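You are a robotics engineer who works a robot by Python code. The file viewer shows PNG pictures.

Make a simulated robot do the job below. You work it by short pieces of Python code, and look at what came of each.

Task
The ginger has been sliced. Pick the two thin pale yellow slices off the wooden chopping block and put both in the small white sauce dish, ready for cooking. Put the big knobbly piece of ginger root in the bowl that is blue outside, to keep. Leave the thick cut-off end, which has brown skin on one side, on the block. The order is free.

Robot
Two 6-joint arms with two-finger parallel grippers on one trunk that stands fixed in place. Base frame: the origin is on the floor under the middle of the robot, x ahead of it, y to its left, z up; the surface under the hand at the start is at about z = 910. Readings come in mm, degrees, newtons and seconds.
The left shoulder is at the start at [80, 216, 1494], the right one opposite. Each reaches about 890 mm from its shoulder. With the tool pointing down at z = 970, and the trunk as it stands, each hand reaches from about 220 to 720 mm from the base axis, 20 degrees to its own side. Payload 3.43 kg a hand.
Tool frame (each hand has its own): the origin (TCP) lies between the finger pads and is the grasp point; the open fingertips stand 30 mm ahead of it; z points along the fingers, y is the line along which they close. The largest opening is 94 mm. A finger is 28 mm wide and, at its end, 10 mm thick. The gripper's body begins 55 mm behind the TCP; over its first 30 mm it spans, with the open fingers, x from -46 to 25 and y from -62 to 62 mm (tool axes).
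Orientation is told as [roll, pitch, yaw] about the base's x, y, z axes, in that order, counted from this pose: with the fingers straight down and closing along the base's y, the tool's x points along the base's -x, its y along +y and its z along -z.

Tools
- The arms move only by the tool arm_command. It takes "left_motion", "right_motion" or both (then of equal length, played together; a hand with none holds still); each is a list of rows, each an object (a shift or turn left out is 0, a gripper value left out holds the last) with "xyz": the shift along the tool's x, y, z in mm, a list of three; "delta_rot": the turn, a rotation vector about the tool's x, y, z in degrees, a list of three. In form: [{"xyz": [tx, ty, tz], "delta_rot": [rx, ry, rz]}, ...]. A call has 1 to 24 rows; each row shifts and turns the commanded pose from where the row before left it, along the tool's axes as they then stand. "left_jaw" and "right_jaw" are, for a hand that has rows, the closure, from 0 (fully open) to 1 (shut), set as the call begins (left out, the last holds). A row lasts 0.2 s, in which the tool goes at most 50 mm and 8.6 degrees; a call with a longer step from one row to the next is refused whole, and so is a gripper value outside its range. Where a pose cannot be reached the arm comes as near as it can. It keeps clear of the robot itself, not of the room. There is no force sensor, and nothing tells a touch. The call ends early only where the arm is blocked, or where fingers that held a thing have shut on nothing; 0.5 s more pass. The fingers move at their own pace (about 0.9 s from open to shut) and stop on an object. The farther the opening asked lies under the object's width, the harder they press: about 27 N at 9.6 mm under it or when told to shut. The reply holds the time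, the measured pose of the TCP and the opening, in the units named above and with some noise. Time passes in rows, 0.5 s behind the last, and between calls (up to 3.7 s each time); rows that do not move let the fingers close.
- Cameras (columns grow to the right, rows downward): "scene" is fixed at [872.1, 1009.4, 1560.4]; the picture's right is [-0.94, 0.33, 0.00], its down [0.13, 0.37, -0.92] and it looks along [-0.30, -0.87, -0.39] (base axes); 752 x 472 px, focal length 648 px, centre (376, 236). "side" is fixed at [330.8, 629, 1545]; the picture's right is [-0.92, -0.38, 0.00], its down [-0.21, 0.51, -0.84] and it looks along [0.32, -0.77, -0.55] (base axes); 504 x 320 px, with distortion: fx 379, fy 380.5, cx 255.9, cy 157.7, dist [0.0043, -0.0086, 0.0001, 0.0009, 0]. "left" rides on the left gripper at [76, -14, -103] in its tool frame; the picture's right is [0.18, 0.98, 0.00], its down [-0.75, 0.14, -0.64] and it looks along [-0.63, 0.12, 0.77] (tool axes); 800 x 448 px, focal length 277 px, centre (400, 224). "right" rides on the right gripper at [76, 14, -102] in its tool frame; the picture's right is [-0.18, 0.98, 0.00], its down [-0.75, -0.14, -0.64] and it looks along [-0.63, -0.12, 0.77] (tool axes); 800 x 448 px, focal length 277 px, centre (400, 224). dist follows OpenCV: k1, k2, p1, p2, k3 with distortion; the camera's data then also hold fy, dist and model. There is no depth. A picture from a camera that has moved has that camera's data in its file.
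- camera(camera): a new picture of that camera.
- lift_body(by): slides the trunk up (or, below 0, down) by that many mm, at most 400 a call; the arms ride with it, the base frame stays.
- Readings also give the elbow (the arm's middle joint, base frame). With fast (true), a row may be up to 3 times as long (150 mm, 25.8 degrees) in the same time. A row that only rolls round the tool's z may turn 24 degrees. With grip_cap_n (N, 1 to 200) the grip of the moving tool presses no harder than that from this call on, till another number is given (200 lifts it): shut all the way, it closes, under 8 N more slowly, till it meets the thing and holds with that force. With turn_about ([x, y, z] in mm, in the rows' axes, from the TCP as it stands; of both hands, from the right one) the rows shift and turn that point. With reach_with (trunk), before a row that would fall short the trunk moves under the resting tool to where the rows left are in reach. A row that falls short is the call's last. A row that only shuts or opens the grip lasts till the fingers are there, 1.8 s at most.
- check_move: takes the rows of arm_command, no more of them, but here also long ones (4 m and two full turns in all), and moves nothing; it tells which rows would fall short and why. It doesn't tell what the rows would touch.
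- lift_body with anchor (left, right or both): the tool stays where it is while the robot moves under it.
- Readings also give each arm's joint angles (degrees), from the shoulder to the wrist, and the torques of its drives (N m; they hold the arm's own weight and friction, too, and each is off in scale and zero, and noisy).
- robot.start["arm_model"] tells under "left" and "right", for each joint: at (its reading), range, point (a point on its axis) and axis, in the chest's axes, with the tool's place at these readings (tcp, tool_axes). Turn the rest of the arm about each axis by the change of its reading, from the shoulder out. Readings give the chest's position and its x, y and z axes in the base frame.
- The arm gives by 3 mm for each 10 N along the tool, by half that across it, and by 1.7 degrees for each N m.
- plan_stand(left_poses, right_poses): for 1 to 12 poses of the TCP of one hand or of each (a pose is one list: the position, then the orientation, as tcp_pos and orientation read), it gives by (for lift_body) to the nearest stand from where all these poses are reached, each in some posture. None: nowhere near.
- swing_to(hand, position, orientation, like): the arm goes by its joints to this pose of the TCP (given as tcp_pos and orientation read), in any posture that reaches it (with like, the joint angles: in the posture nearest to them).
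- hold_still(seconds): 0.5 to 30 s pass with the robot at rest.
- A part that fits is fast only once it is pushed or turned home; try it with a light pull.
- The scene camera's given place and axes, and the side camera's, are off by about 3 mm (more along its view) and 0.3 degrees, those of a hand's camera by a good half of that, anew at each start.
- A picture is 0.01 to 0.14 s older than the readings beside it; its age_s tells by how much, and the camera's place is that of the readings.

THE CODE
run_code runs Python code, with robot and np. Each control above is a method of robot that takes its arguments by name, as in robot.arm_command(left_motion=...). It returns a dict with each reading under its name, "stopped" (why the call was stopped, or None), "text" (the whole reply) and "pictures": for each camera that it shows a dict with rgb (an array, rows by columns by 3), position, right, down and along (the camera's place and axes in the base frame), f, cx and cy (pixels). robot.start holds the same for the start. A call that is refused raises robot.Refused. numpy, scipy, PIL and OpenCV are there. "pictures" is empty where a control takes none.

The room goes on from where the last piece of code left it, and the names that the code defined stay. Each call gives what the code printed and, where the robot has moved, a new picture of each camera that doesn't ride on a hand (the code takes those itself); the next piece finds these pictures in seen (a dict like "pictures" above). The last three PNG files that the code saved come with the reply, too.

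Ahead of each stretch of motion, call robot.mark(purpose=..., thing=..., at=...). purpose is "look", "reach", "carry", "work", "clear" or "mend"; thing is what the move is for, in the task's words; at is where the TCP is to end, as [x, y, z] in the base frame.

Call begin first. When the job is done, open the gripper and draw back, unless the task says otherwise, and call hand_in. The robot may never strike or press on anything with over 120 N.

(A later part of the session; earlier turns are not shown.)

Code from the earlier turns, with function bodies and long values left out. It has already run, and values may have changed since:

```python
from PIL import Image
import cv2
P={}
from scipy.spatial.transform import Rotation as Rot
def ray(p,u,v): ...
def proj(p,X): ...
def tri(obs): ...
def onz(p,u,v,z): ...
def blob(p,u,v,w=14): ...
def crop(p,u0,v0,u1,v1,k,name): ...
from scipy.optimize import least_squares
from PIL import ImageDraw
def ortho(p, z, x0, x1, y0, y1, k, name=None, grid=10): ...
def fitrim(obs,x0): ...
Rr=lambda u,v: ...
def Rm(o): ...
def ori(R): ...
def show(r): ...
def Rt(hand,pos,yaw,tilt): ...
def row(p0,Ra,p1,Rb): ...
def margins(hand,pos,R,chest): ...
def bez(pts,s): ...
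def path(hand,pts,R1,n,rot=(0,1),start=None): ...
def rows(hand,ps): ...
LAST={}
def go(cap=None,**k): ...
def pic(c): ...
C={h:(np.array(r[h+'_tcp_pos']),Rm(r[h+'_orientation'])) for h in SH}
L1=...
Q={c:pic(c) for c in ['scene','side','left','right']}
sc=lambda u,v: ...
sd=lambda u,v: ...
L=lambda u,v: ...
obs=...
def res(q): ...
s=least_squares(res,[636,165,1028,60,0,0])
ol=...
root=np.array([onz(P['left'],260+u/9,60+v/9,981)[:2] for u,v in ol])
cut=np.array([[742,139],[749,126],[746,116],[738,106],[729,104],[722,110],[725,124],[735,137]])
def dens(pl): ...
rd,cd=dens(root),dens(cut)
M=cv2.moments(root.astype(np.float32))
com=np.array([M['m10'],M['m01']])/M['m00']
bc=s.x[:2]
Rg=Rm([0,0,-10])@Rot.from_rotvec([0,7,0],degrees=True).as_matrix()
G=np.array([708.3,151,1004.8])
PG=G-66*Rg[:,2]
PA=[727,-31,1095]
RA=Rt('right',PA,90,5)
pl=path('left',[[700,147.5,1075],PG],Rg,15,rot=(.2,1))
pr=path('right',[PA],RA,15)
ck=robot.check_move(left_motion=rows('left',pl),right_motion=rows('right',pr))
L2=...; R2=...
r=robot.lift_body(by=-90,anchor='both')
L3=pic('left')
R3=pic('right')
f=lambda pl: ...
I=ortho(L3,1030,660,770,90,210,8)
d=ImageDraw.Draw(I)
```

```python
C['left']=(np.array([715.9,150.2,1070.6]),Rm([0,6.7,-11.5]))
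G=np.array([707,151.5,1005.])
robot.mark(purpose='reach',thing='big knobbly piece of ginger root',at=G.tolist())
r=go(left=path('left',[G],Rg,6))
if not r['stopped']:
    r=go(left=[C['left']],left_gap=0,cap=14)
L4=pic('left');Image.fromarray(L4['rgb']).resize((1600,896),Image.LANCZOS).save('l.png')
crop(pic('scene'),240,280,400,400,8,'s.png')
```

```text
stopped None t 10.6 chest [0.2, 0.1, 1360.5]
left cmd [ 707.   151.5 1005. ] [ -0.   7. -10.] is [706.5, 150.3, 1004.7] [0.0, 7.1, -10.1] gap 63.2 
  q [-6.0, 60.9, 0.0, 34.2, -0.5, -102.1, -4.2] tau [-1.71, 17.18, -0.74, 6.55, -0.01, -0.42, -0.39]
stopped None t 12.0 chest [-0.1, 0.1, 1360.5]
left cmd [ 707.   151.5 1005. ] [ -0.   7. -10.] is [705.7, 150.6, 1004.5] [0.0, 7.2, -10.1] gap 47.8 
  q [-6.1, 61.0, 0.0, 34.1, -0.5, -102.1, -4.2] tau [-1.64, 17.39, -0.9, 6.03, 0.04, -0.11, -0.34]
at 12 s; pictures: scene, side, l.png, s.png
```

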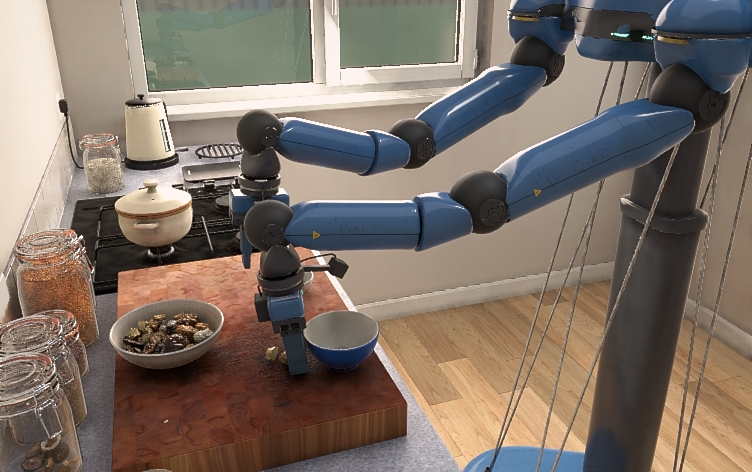

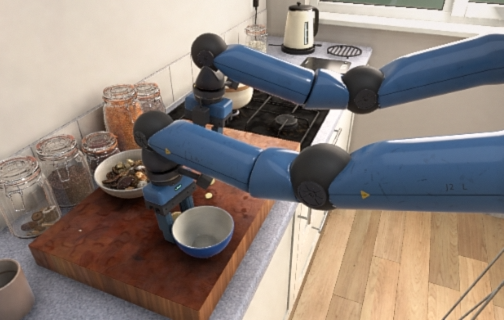

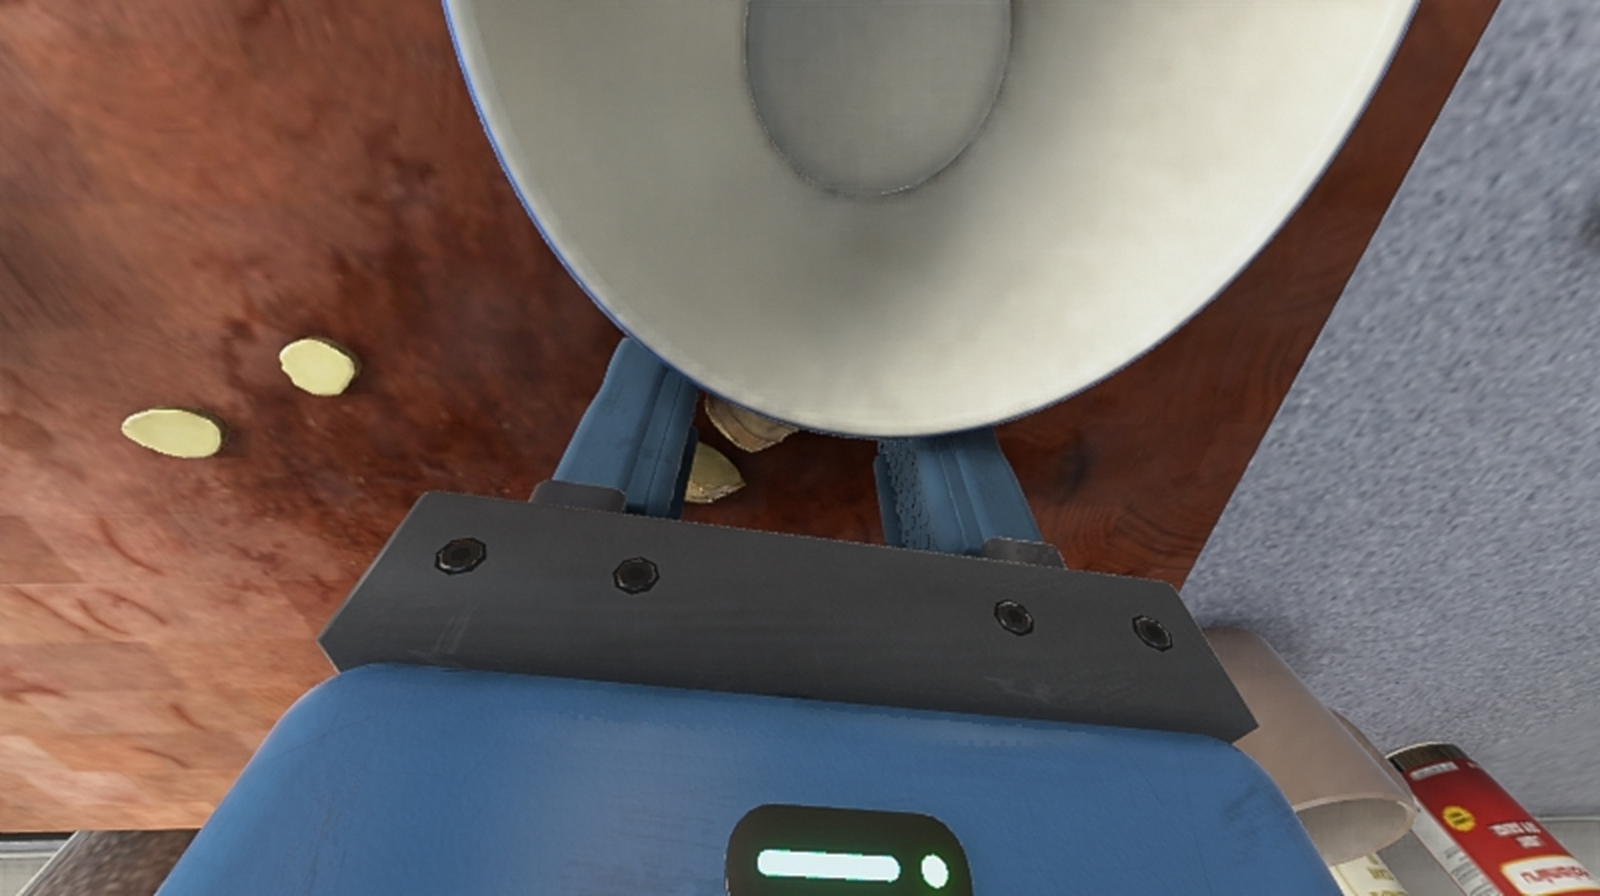

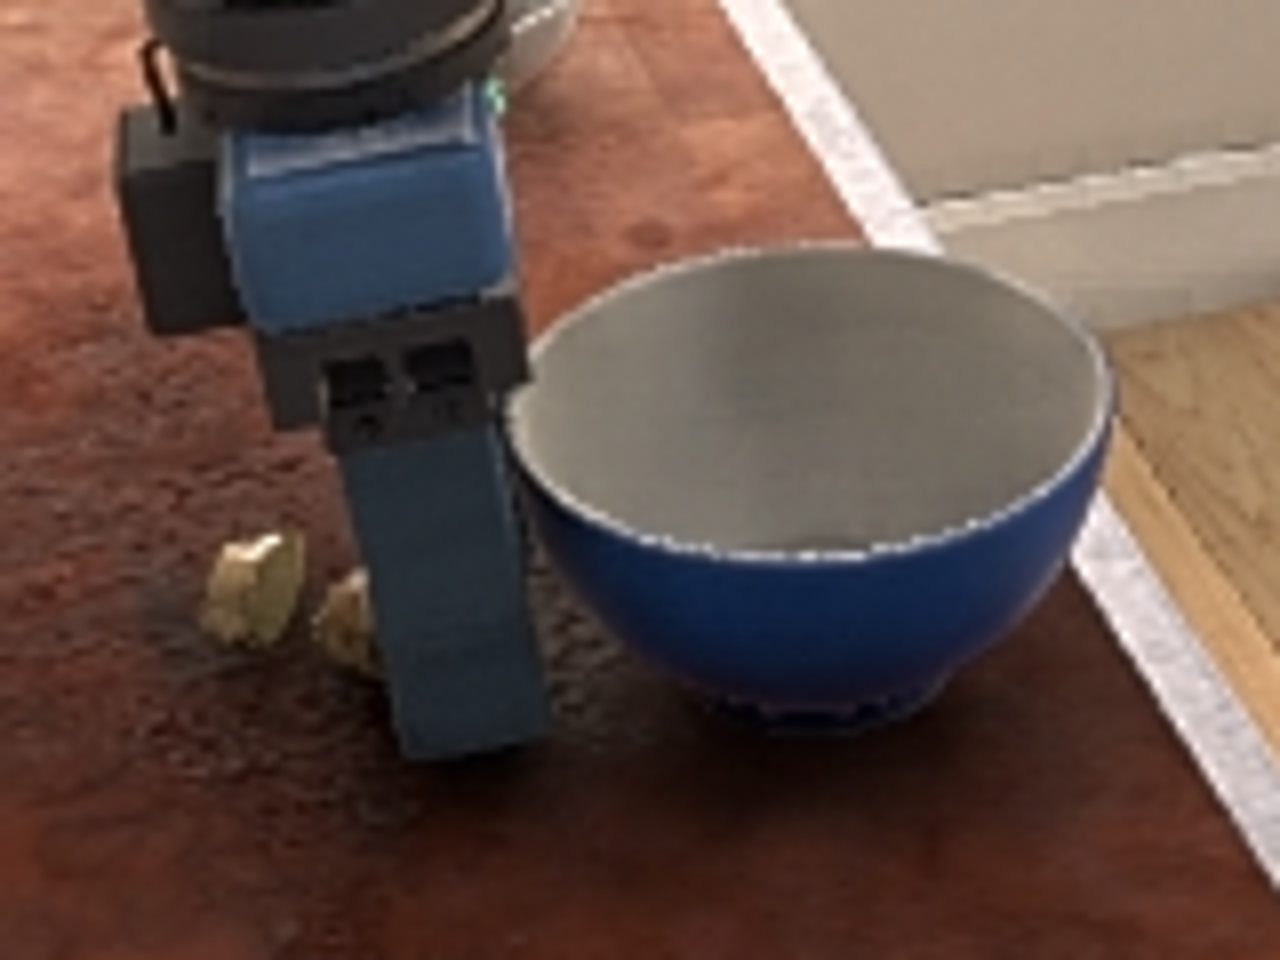

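```python
from scipy.interpolate import PchipInterpolator
def spline(hand,keys):
    # keys: (row index, position, R)
    ks=[(0,)+tuple(C[hand])]+keys;T=[k[0] for k in ks];Ra=C[hand][1]
    V=np.array([np.r_[k[1],Rot.from_matrix(k[2]@Ra.T).as_rotvec()] for k in ks])
    f=PchipInterpolator([-2]+T+[T[-1]+2],np.vstack([V[0],V,V[-1]]))
    return [(f(i)[:3],Rot.from_rotvec(f(i)[3:]).as_matrix()@Ra) for i in range(1,T[-1]+1)]
RL=lambda t:Rm([0,-t,-10])
ps=spline('left',[(2,[711,151,1030],RL(-7)),(4,[721,151,1056],RL(-4)),(6,[708,153,1085],RL(2)),(10,[634,167,1078],RL(14))])
print([margins('left',*p,1359) for p in ps])
for t in(8,9,10,11):print(t,margins('left',np.array([635,167.5,996])-30*RL(t)[:,2],RL(t),1359))
ck=robot.check_move(left_motion=rows('left',ps));show(ck)
if 'every row' in ck['text']:
    robot.mark(purpose='carry',thing='big knobbly piece of ginger root',at=[630,168,1026])
    r=go(left=ps)
    L5=pic('left');Image.fromarray(L5['rgb']).resize((1600,896),Image.LANCZOS).save('l.png')
```

```text
[(672, 102.9), (672, 104.5), (671, 104.7), (666, 106.0), (650, 110.2), (628, 113.2), (599, 115.2), (561, 117.0), (528, 117.9), (514, 118.2)]
8 (541, 115.4)
9 (537, 114.8)
10 (534, 114.2)
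11 (530, 113.6)
left hand would fall short: row 8, 9, 10 (row 8: joint 5 at its end (1 is at the shoulder); short by 27.0 mm and 4.0 degrees; the last pose is in reach with the trunk moved by 50.0 mm; with reach_with the robot looks for a place from which the rows are in reach)
at 12 s; pictures: scene, side
```

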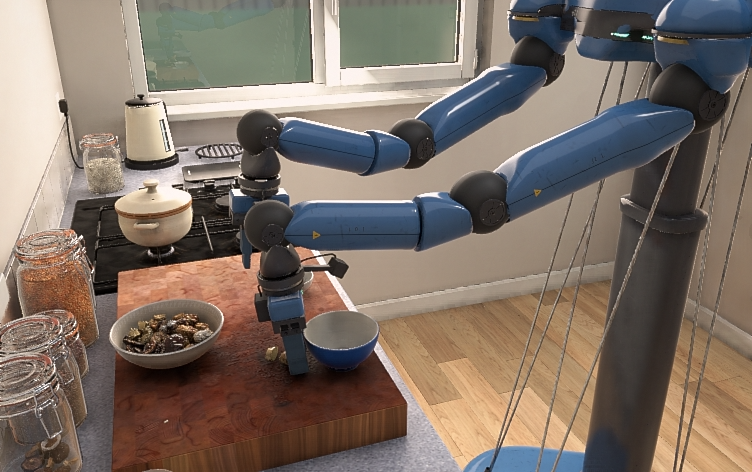

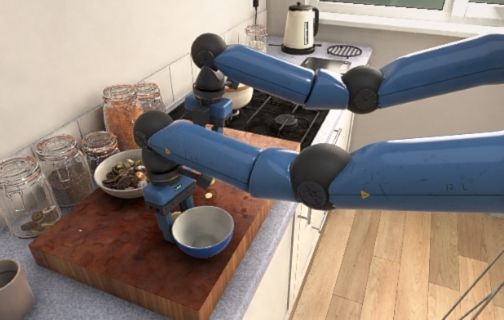

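```python
ps=spline('left',[(2,[711,151,1030],RL(-7)),(4,[721,151,1056],RL(-3)),(6,[705,153,1083],RL(6)),(8,[666,160,1082],RL(17)),(11,[632,167.5,1056],RL(20))])
print([margins('left',*p,1359) for p in ps])
ck=robot.check_move(left_motion=rows('left',ps));show(ck)
if 'every row' in ck['text']:
    robot.mark(purpose='carry',thing='big knobbly piece of ginger root',at=[629,168,1026])
    r=go(left=ps)
    L5=pic('left');Image.fromarray(L5['rgb']).resize((1600,896),Image.LANCZOS).save('l.png')
```

```text
[(672, 102.9), (672, 104.5), (670, 104.9), (663, 106.3), (641, 110.1), (612, 112.4), (571, 112.6), (536, 112.5), (517, 112.4), (503, 111.5), (497, 110.9)]
every row is in reach
stopped None t 14.7 chest [-0.0, 0.2, 1360.5]
left cmd [ 632.   167.5 1056. ] [  0. -20. -10.] is [630.0, 166.4, 1055.9] [-0.2, -20.0, -10.1] gap 47.8 
  q [-4.3, 31.0, 0.0, 100.0, 2.3, -111.1, -4.6] tau [-1.22, 13.28, -0.55, 5.45, 0.07, 0.57, -0.41]
at 15 s; pictures: scene, side, l.png
```

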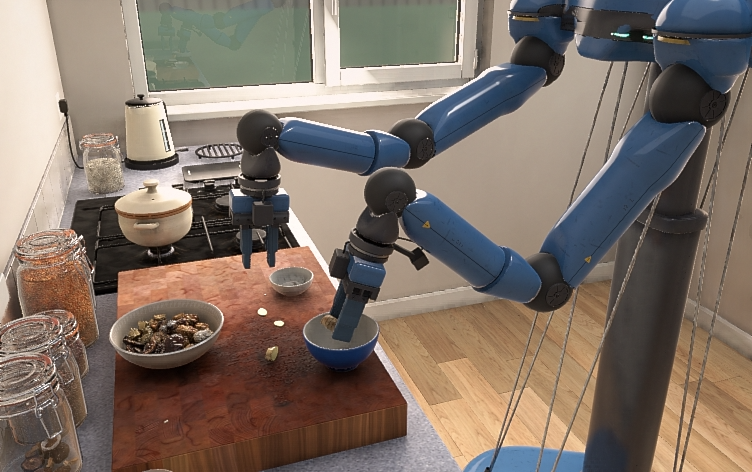

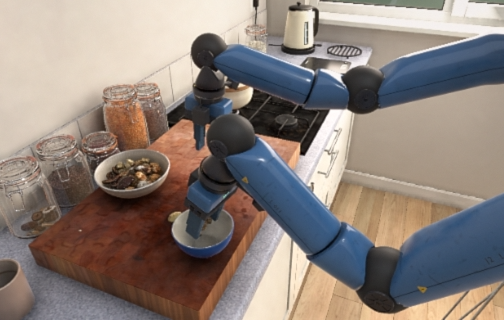

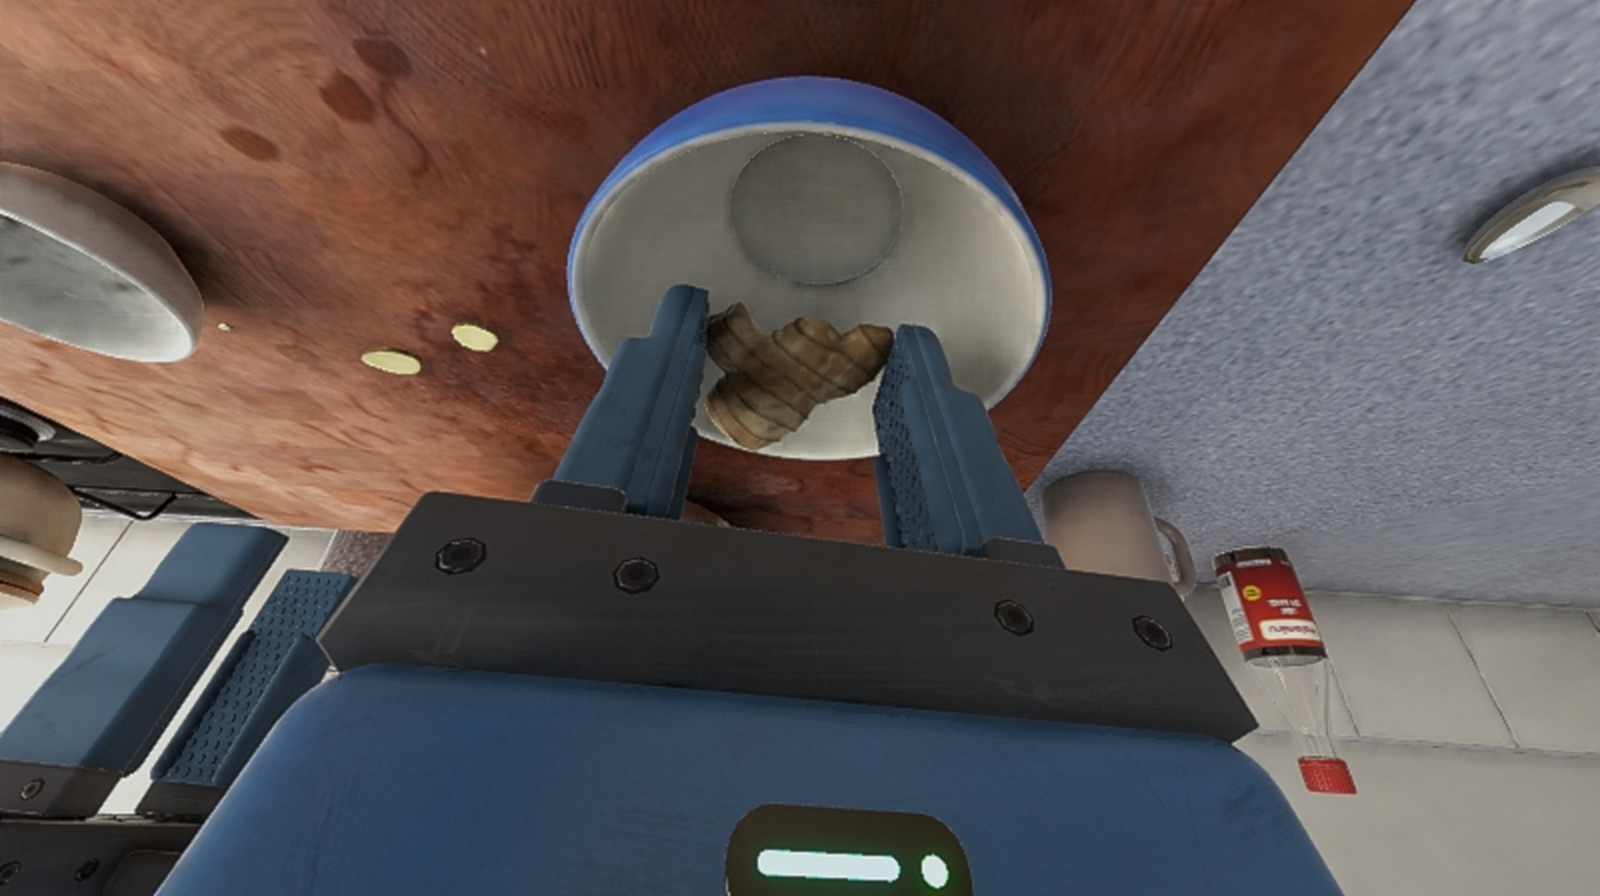

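```python
print('rim',[onz(L5,u/2,v/2,1030).round(1) for u,v in [(570,280),(810,120),(1050,300),(830,461)]])
T=np.array([636,168.5,996.5])-30*RL(13)[:,2]
robot.mark(purpose='carry',thing='big knobbly piece of ginger root',at=T.round(1).tolist())
r=go(left=path('left',[T],RL(13),4))
if not r['stopped']:
    E=[675,320,1125]
    robot.mark(purpose='clear',thing='big knobbly piece of ginger root',at=E)
    r=go(left=[C['left']],left_gap=57)
    L6=pic('left');Image.fromarray(L6['rgb']).resize((1600,896),Image.LANCZOS).save('l.png')
    ps=spline('left',[(3,[630,169,1072],RL(21)),(5,[645,195,1102],RL(25)),(10,E,RL(26))])
    print([margins('left',*p,1359) for p in ps])
    show(robot.check_move(left_motion=rows('left',ps)))
```

```text
rim [array([ 614.4,  110.6, 1030. ]), array([ 575.3,  166.9, 1030. ]), array([ 613.9,  222.2, 1030. ]), array([ 695.2,  175.5, 1030. ])]
stopped None t 15.9 chest [0.2, 0.2, 1360.4]
left cmd [ 629.4  169.7 1025.7] [  0. -13. -10.] is [628.6, 168.9, 1025.6] [0.0, -13.2, -10.1] gap 47.8 
  q [-4.4, 31.8, 0.0, 93.5, 1.4, -112.1, -5.1] tau [-1.45, 12.69, -0.9, 5.63, -0.01, 0.38, -0.4]
stopped None t 16.6 chest [0.2, 0.1, 1360.5]
left cmd [ 629.4  169.7 1025.7] [  0. -13. -10.] is [628.4, 167.7, 1027.1] [0.0, -13.2, -10.1] gap 56.0 
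  q [-4.4, 31.8, 0.0, 93.5, 1.4, -112.1, -5.1] tau [-0.58, 12.3, -0.88, 5.85, 0.03, -0.07, -0.4]
[(516, 112.3), (502, 112.4), (489, 112.6), (484, 112.4), (486, 112.0), (491, 111.9), (500, 111.6), (510, 111.0), (519, 110.3), (523, 110.0)]
every row is in reach
at 17 s; pictures: scene, side, l.png
```

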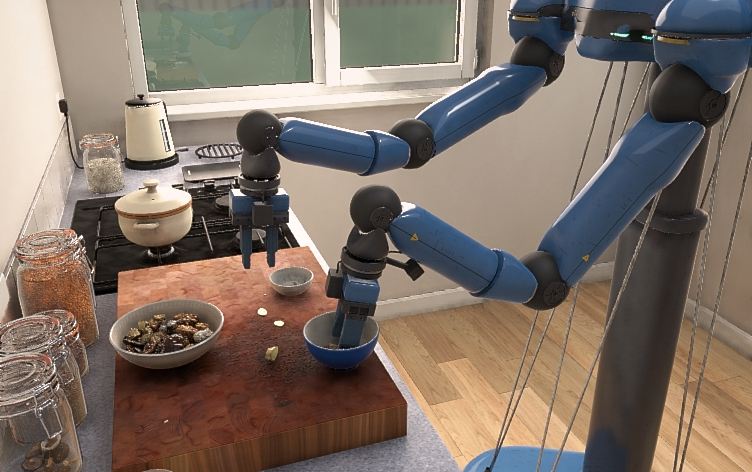

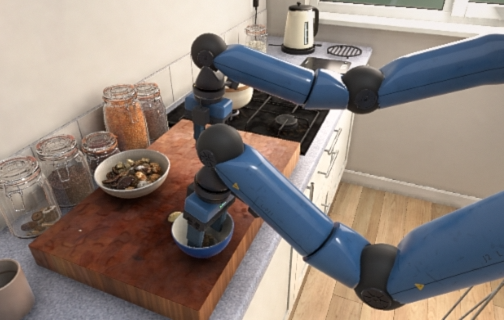

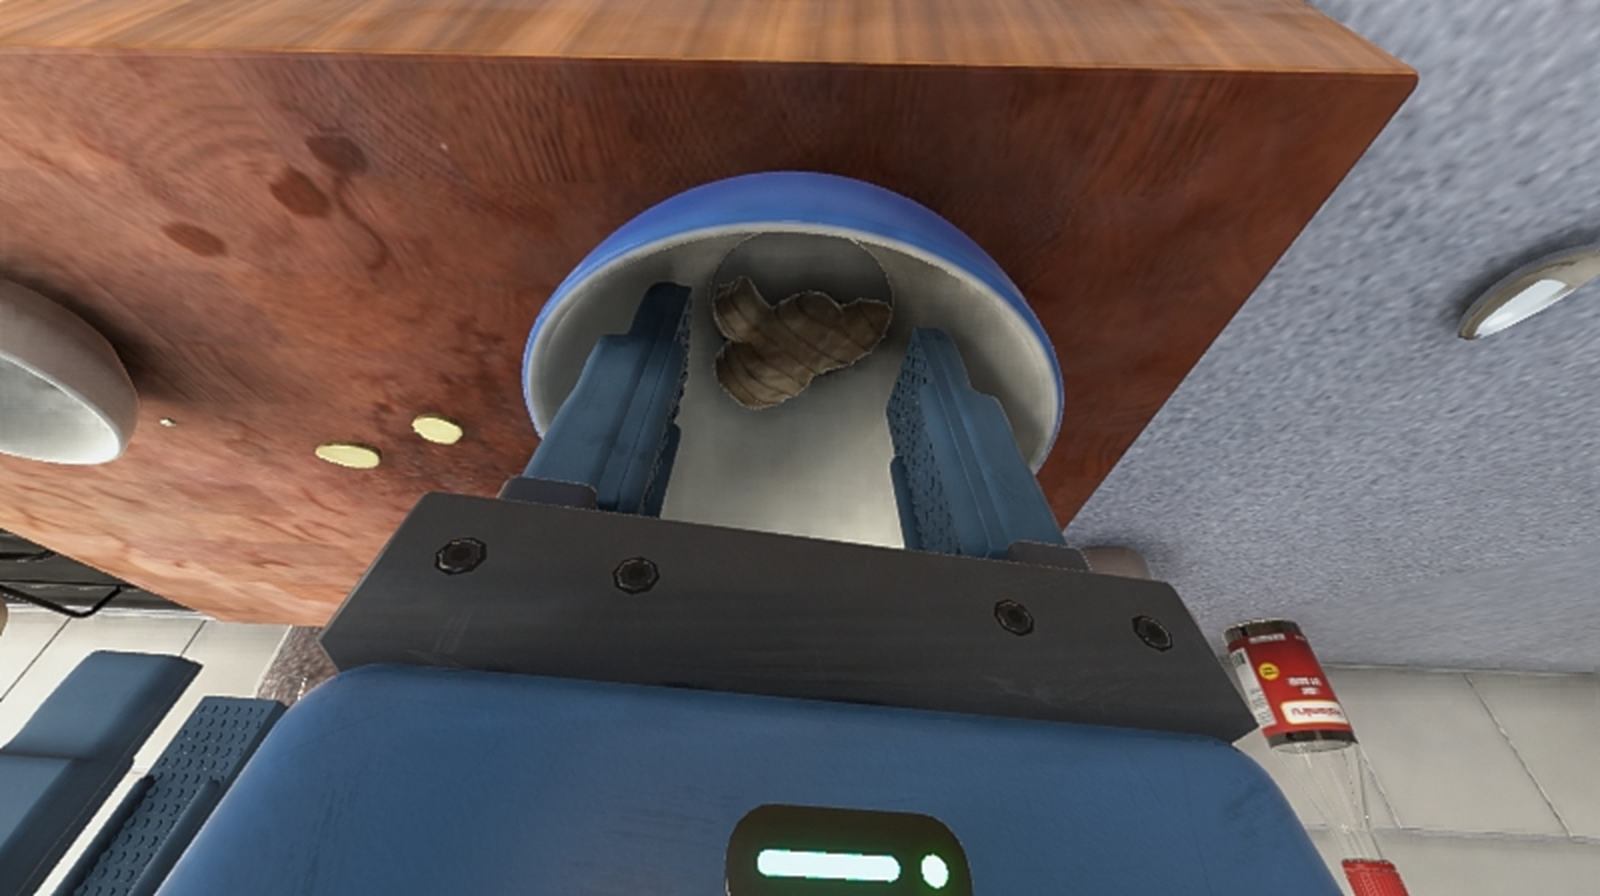

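```python
r=go(left=ps)
robot.mark(purpose='reach',thing='first thin pale yellow slice',at=[727,-31,1000])
r=robot.lift_body(by=-60);show(r);LAST.update(r)
for h in C:C[h]=(C[h][0]+[0,0,-60],C[h][1])
R4=pic('right');L7=pic('left')
Image.fromarray(R4['rgb']).resize((1600,896),Image.LANCZOS).save('r.png')
views={'Pl':P['left'],'Pr':P['right'],'Qr':Q['right'],'L2':L2,'L3':L3,'L4':L4,'L5':L5,'L6':L6,'R2':R2,'R3':R3,'R4':R4}
for nm,X,skip in(('A',[727,-31.3,973],[]),('B',[706.4,18.7,973],['R2','R3','R4'])):
    o={k:(p,)+blob(p,*proj(p,X),w=33) for k,p in views.items() if k not in skip}
    X,e=tri(list(o.values()));print(nm,X.round(2),e)
    print({k:onz(*v,X[2])[:2].round(1).tolist() for k,v in o.items()})
crop(L4,50,155,200,240,10,'l.png')
crop(L6,150,195,240,245,16,'l2.png')
```

```text
stopped None t 19.1 chest [0.1, 0.2, 1360.4]
left cmd [ 675.  320. 1125.] [  0. -26. -10.] is [673.4, 319.7, 1125.9] [-0.3, -26.1, -10.1] gap 57.1 
  q [13.4, 41.3, 0.0, 93.3, 11.1, -110.2, -17.4] tau [-1.87, 14.25, -1.57, 5.95, 0.08, 0.72, -0.35]
t: 20.4
left_tcp_pos: [674.4, 319.0, 1065.2]
left_orientation: [-0.3, -26.1, -10.1]
left_finger_gap: 57.1
left_joint angles: [13.4, 41.5, 0.0, 93.4, 11.1, -110.4, -17.4]
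left_joint torques: [-2.08, 14.25, -1.06, 5.33, 0.17, 0.69, -0.35]
left_elbow: [343.8, 276.8, 1052.0]
right_tcp_pos: [726.3, -29.6, 1034.9]
right_orientation: [-4.8, -1.1, 89.9]
right_finger_gap: 31.8
right_joint angles: [-16.1, 63.8, 0.0, 45.2, -0.3, -103.9, -73.9]
right_joint torques: [0.65, 21.87, 0.23, 6.98, 0.13, 0.2, -0.11]
right_elbow: [406.7, -119.4, 1173.1]
trunk travel left (down, up): [-630.0, 210.0]
chest position: [0.2, -0.4, 1298.9]
chest axes: [[1.0, 0.0, -0.0003], [0.0, 1.0, -0.0001], [0.0003, 0.0001, 1.0]]
A [727.07 -31.31 973.52] [0.6, 0.1, 0.7, 0.5, 0.5, 1.2, 1.0, 0.6, 1.2, 1.2, 1.4]
{'Pl': [726.4, -31.2], 'Pr': [727.1, -31.3], 'Qr': [727.8, -30.8], 'L2': [726.5, -31.2], 'L3': [727.6, -31.4], 'L4': [728.5, -31.8], 'L5': [725.6, -31.1], 'L6': [726.2, -31.3], 'R2': [728.3, -31.0], 'R3': [727.1, -30.0], 'R4': [726.1, -32.5]}
B [706.61  18.71 972.9 ] [0.8, 0.5, 0.9, 0.7, 0.4, 1.1, 0.9, 0.5]
{'Pl': [705.8, 18.9], 'Pr': [707.1, 18.9], 'Qr': [707.5, 19.5], 'L2': [705.9, 19.0], 'L3': [706.9, 18.9], 'L4': [707.9, 18.4], 'L5': [705.4, 18.7], 'L6': [706.0, 18.6]}
at 20 s; pictures: scene, side, r.png, l.png, l2.png
```

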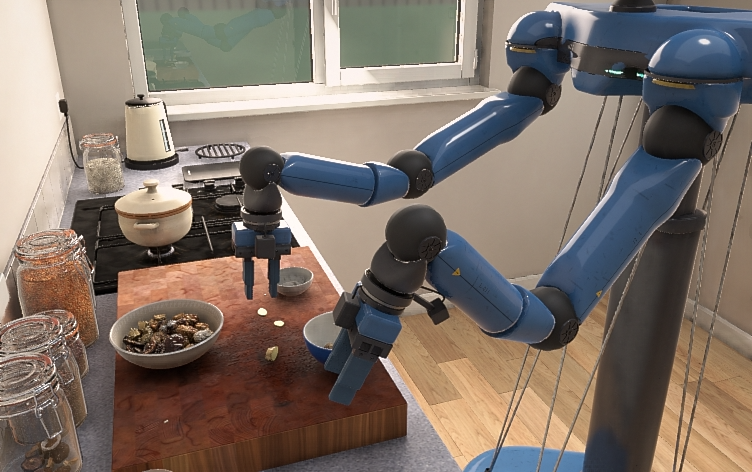

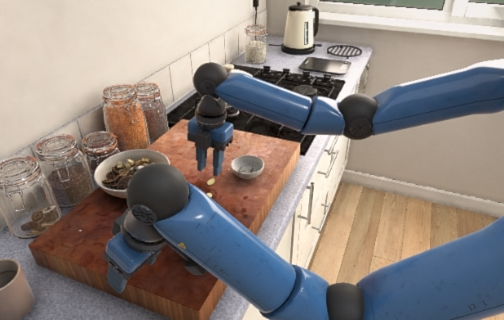

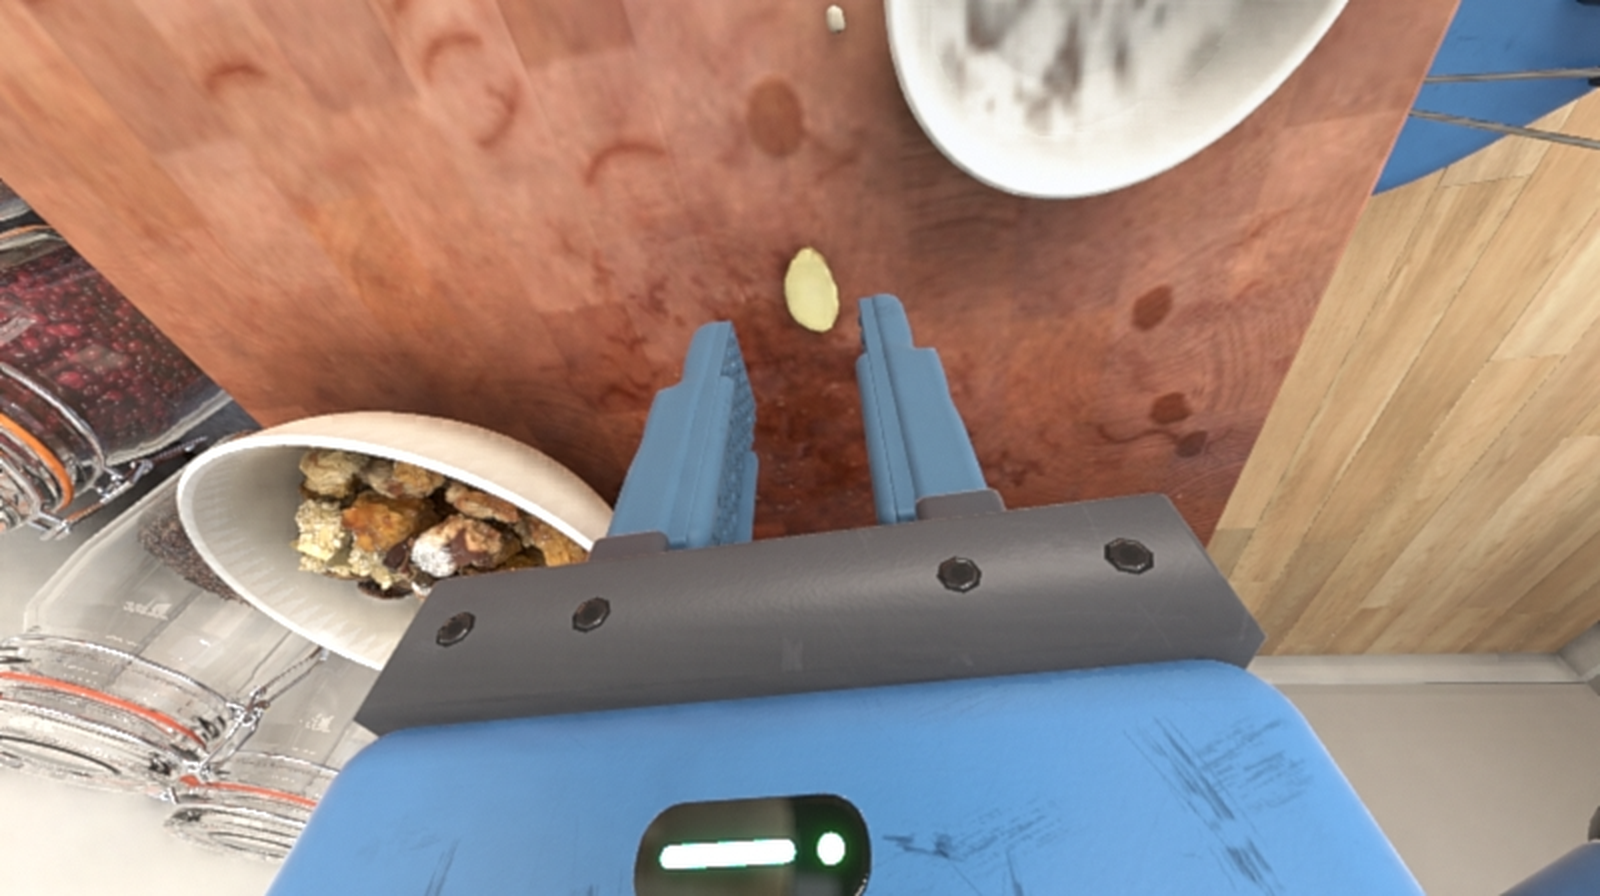

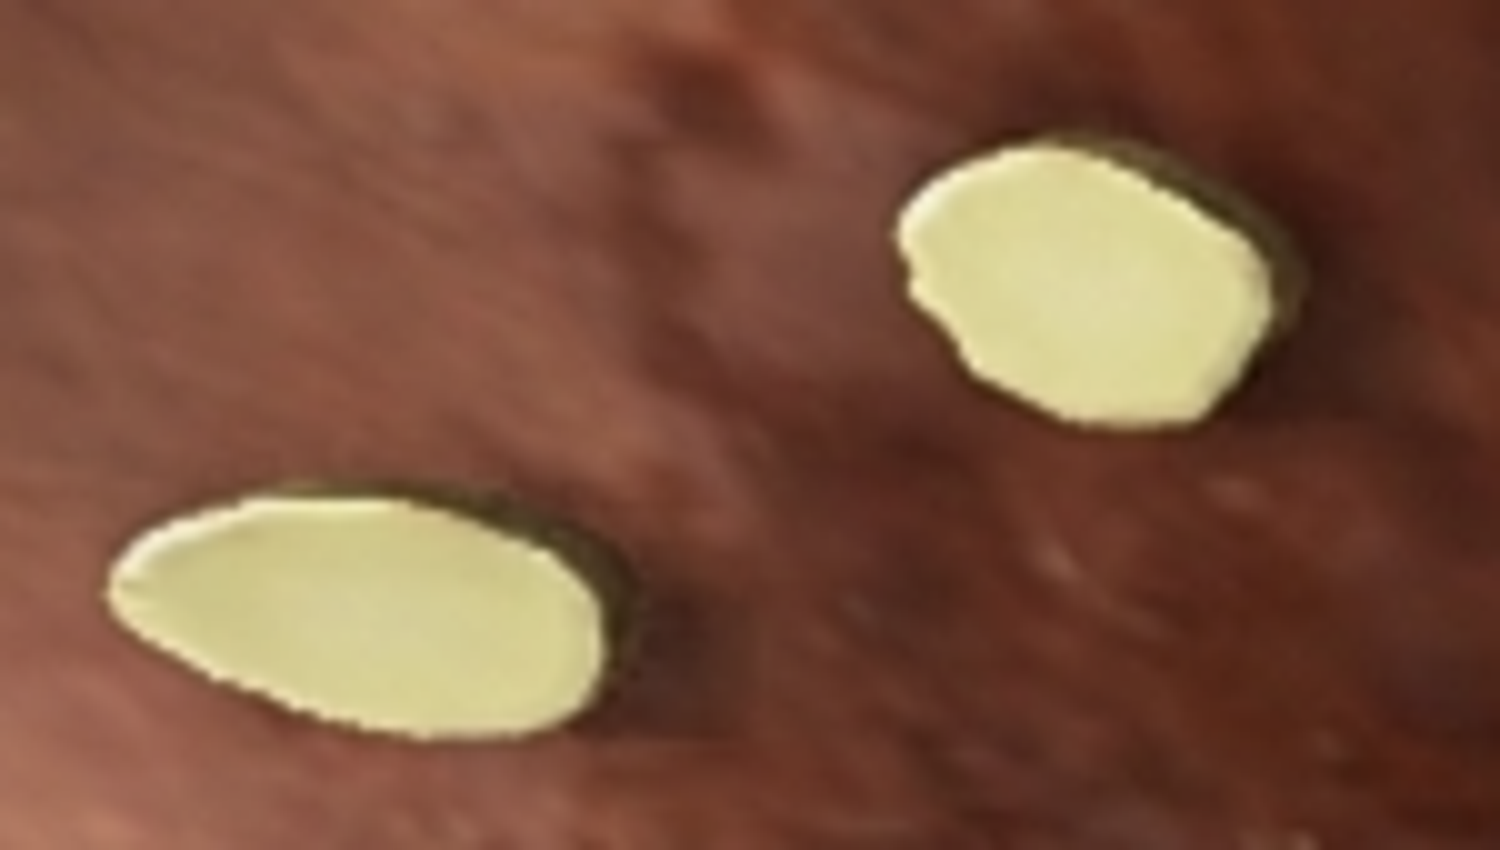

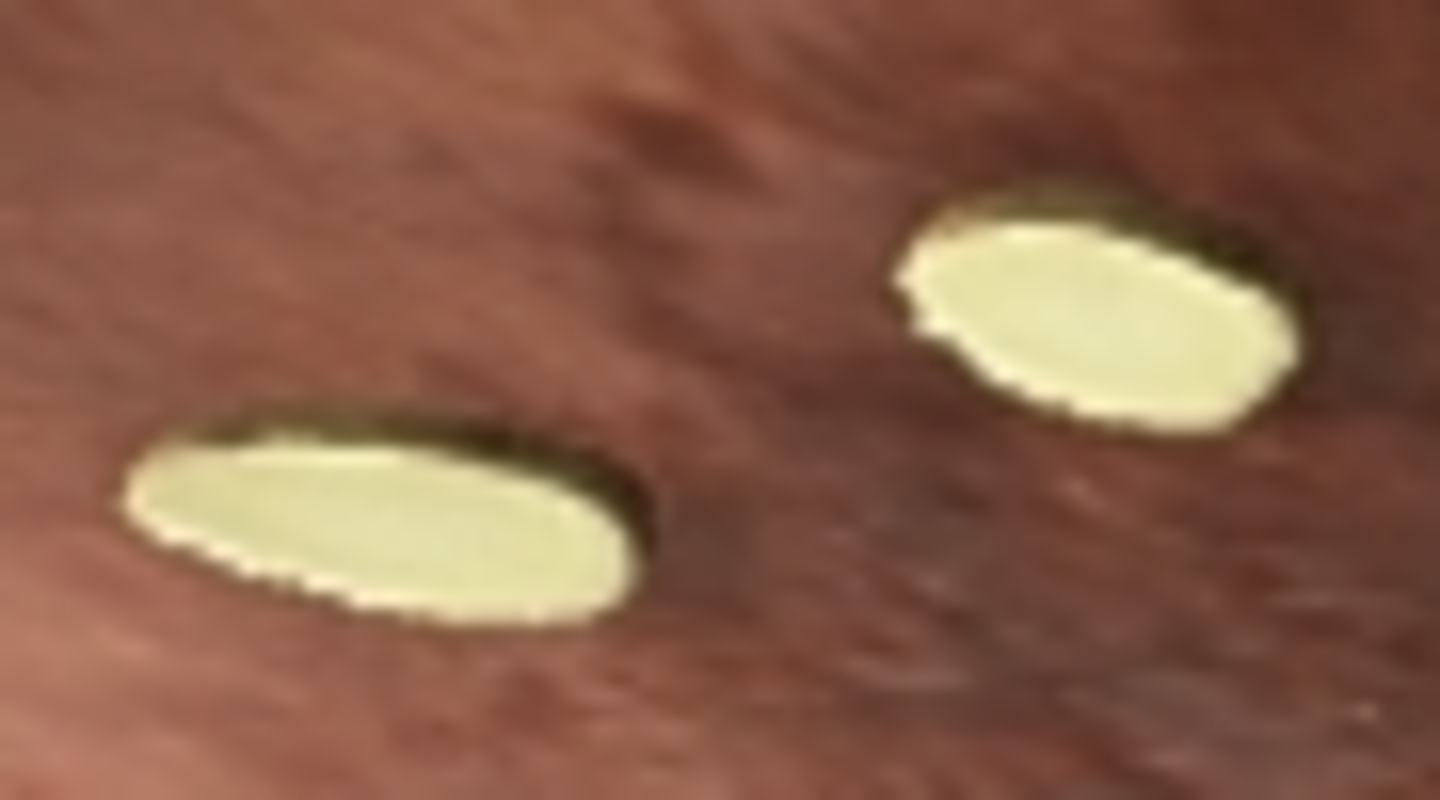

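```python
tp=np.array(LAST['right_tcp_pos']);Rr_=Rm(LAST['right_orientation'])
print('nominal tip px',[(2*proj(R4,tp+Rr_@[14,y,30])).round() for y in(-47.1,-15.9,15.9,47.1)])
C['right']=(np.array([726.2,-30,1035.7]),Rr_)
GA=np.array([727,-31.3,1000.2]);RGA=Rm([0,0,92])
ps=spline('right',[(3,[727,-31.3,1010],RGA),(6,GA,RGA)])
print([margins('right',*p,1299) for p in ps])
ck=robot.check_move(right_motion=rows('right',ps));show(ck)
if 'every row' in ck['text']:
    r=go(right=ps)
    R5=pic('right');crop(R5,320,120,480,240,8,'r.png')
    crop(pic('scene'),225,270,305,340,12,'s.png')
    print('slice px',blob(R5,*proj(R5,[727,-31.3,973.3]),w=26),proj(R5,[727,-31.3,973.3]))
```

```text
nominal tip px [array([615., 341.]), array([727., 321.]), array([848., 301.]), array([973., 279.])]
[(663, 102.6), (673, 100.0), (679, 97.2), (679, 96.4), (680, 95.7), (680, 95.4)]
every row is in reach
stopped None t 21.8 chest [0.3, -0.3, 1298.8]
right cmd [ 727.   -31.3 1000.2] [ 0.  0. 92.] is [726.4, -31.6, 999.2] [-0.1, -0.4, 92.3] gap 31.8 
  q [-15.8, 68.7, 0.0, 28.6, 0.4, -97.0, -76.5] tau [1.42, 22.04, 1.22, 7.46, 0.15, 0.07, -0.21]
slice px (np.float64(397.87544731316353), np.float64(179.32833032660022)) [401.0456861  179.29668484]
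at 22 s; pictures: scene, side, r.png, s.png
```

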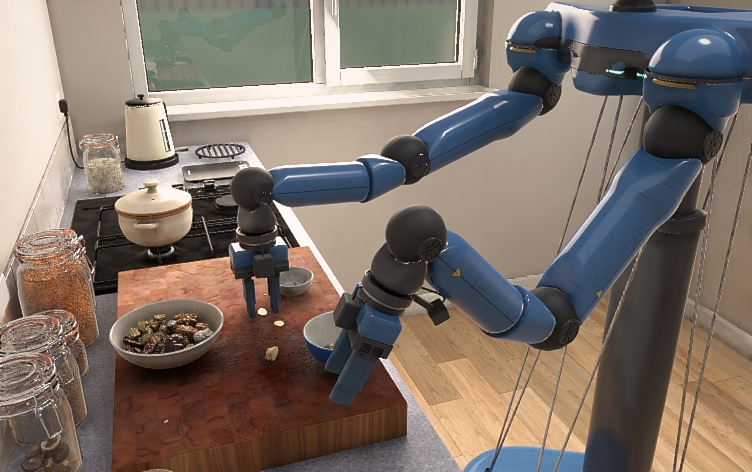

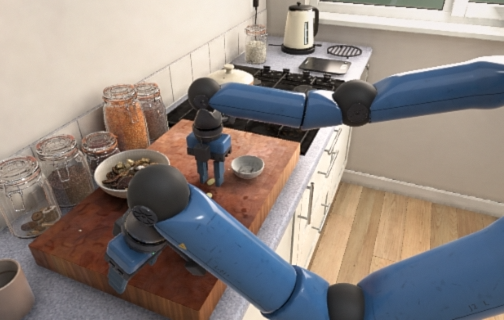

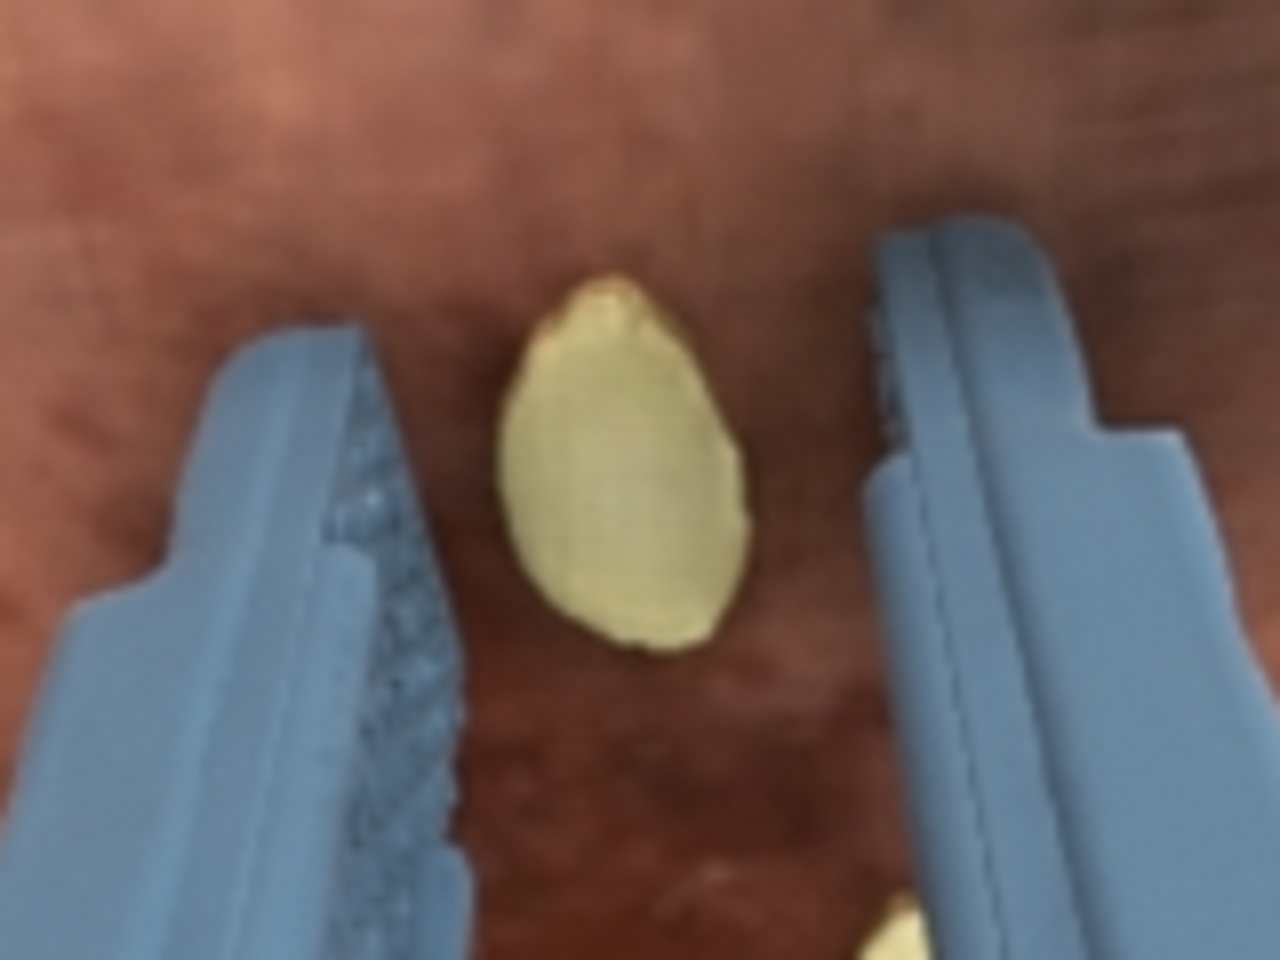

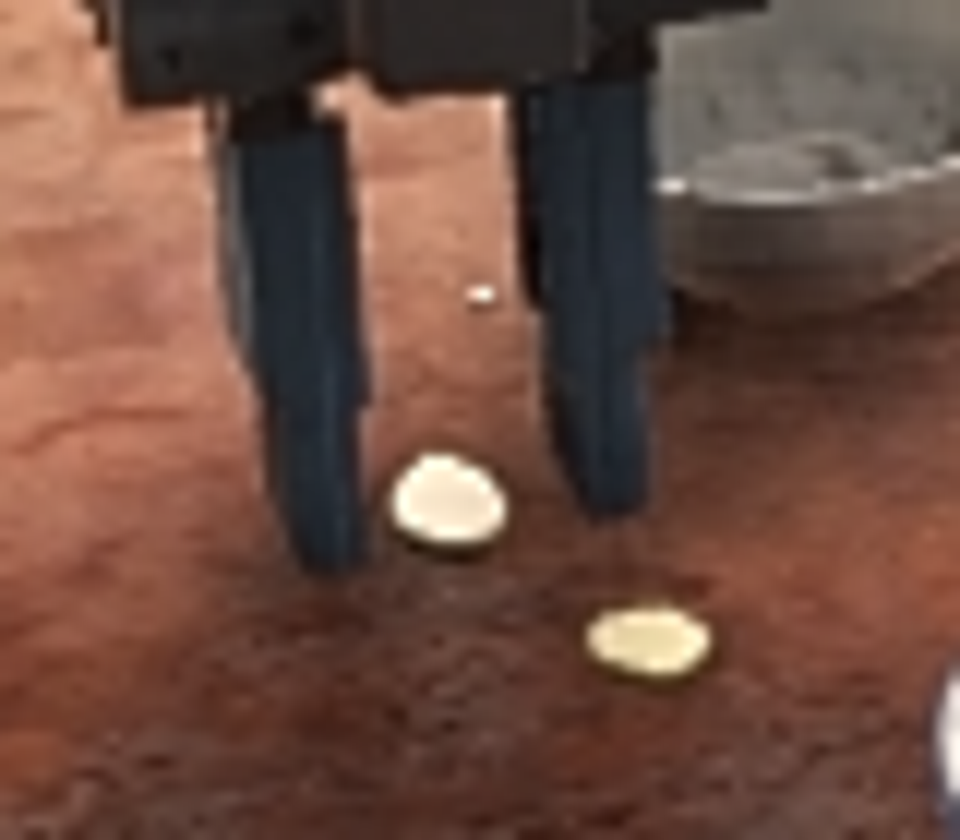

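```python
GA=GA+[0,0.5,-1.7]
robot.mark(purpose='reach',thing='first thin pale yellow slice',at=GA.round(1).tolist())
r=go(right=[(GA,RGA)]*3,right_gap=0,cap=7)
R6=pic('right');crop(R6,320,120,480,240,8,'r.png')
S6=pic('scene');crop(S6,225,260,325,340,12,'s.png')
```

```text
stopped None t 22.9 chest [-0.8, 1.4, 1299.0]
right cmd [727.  -30.8 998.5] [ 0.  0. 92.] is [725.8, -30.6, 1000.0] [-0.3, -0.4, 92.4] gap 22.8 
  q [-15.9, 68.8, 0.0, 28.1, 0.3, -96.7, -76.5] tau [1.0, 21.33, 0.95, 6.31, 0.2, 0.01, -0.23]
at 23 s; pictures: scene, side, r.png, s.png
```

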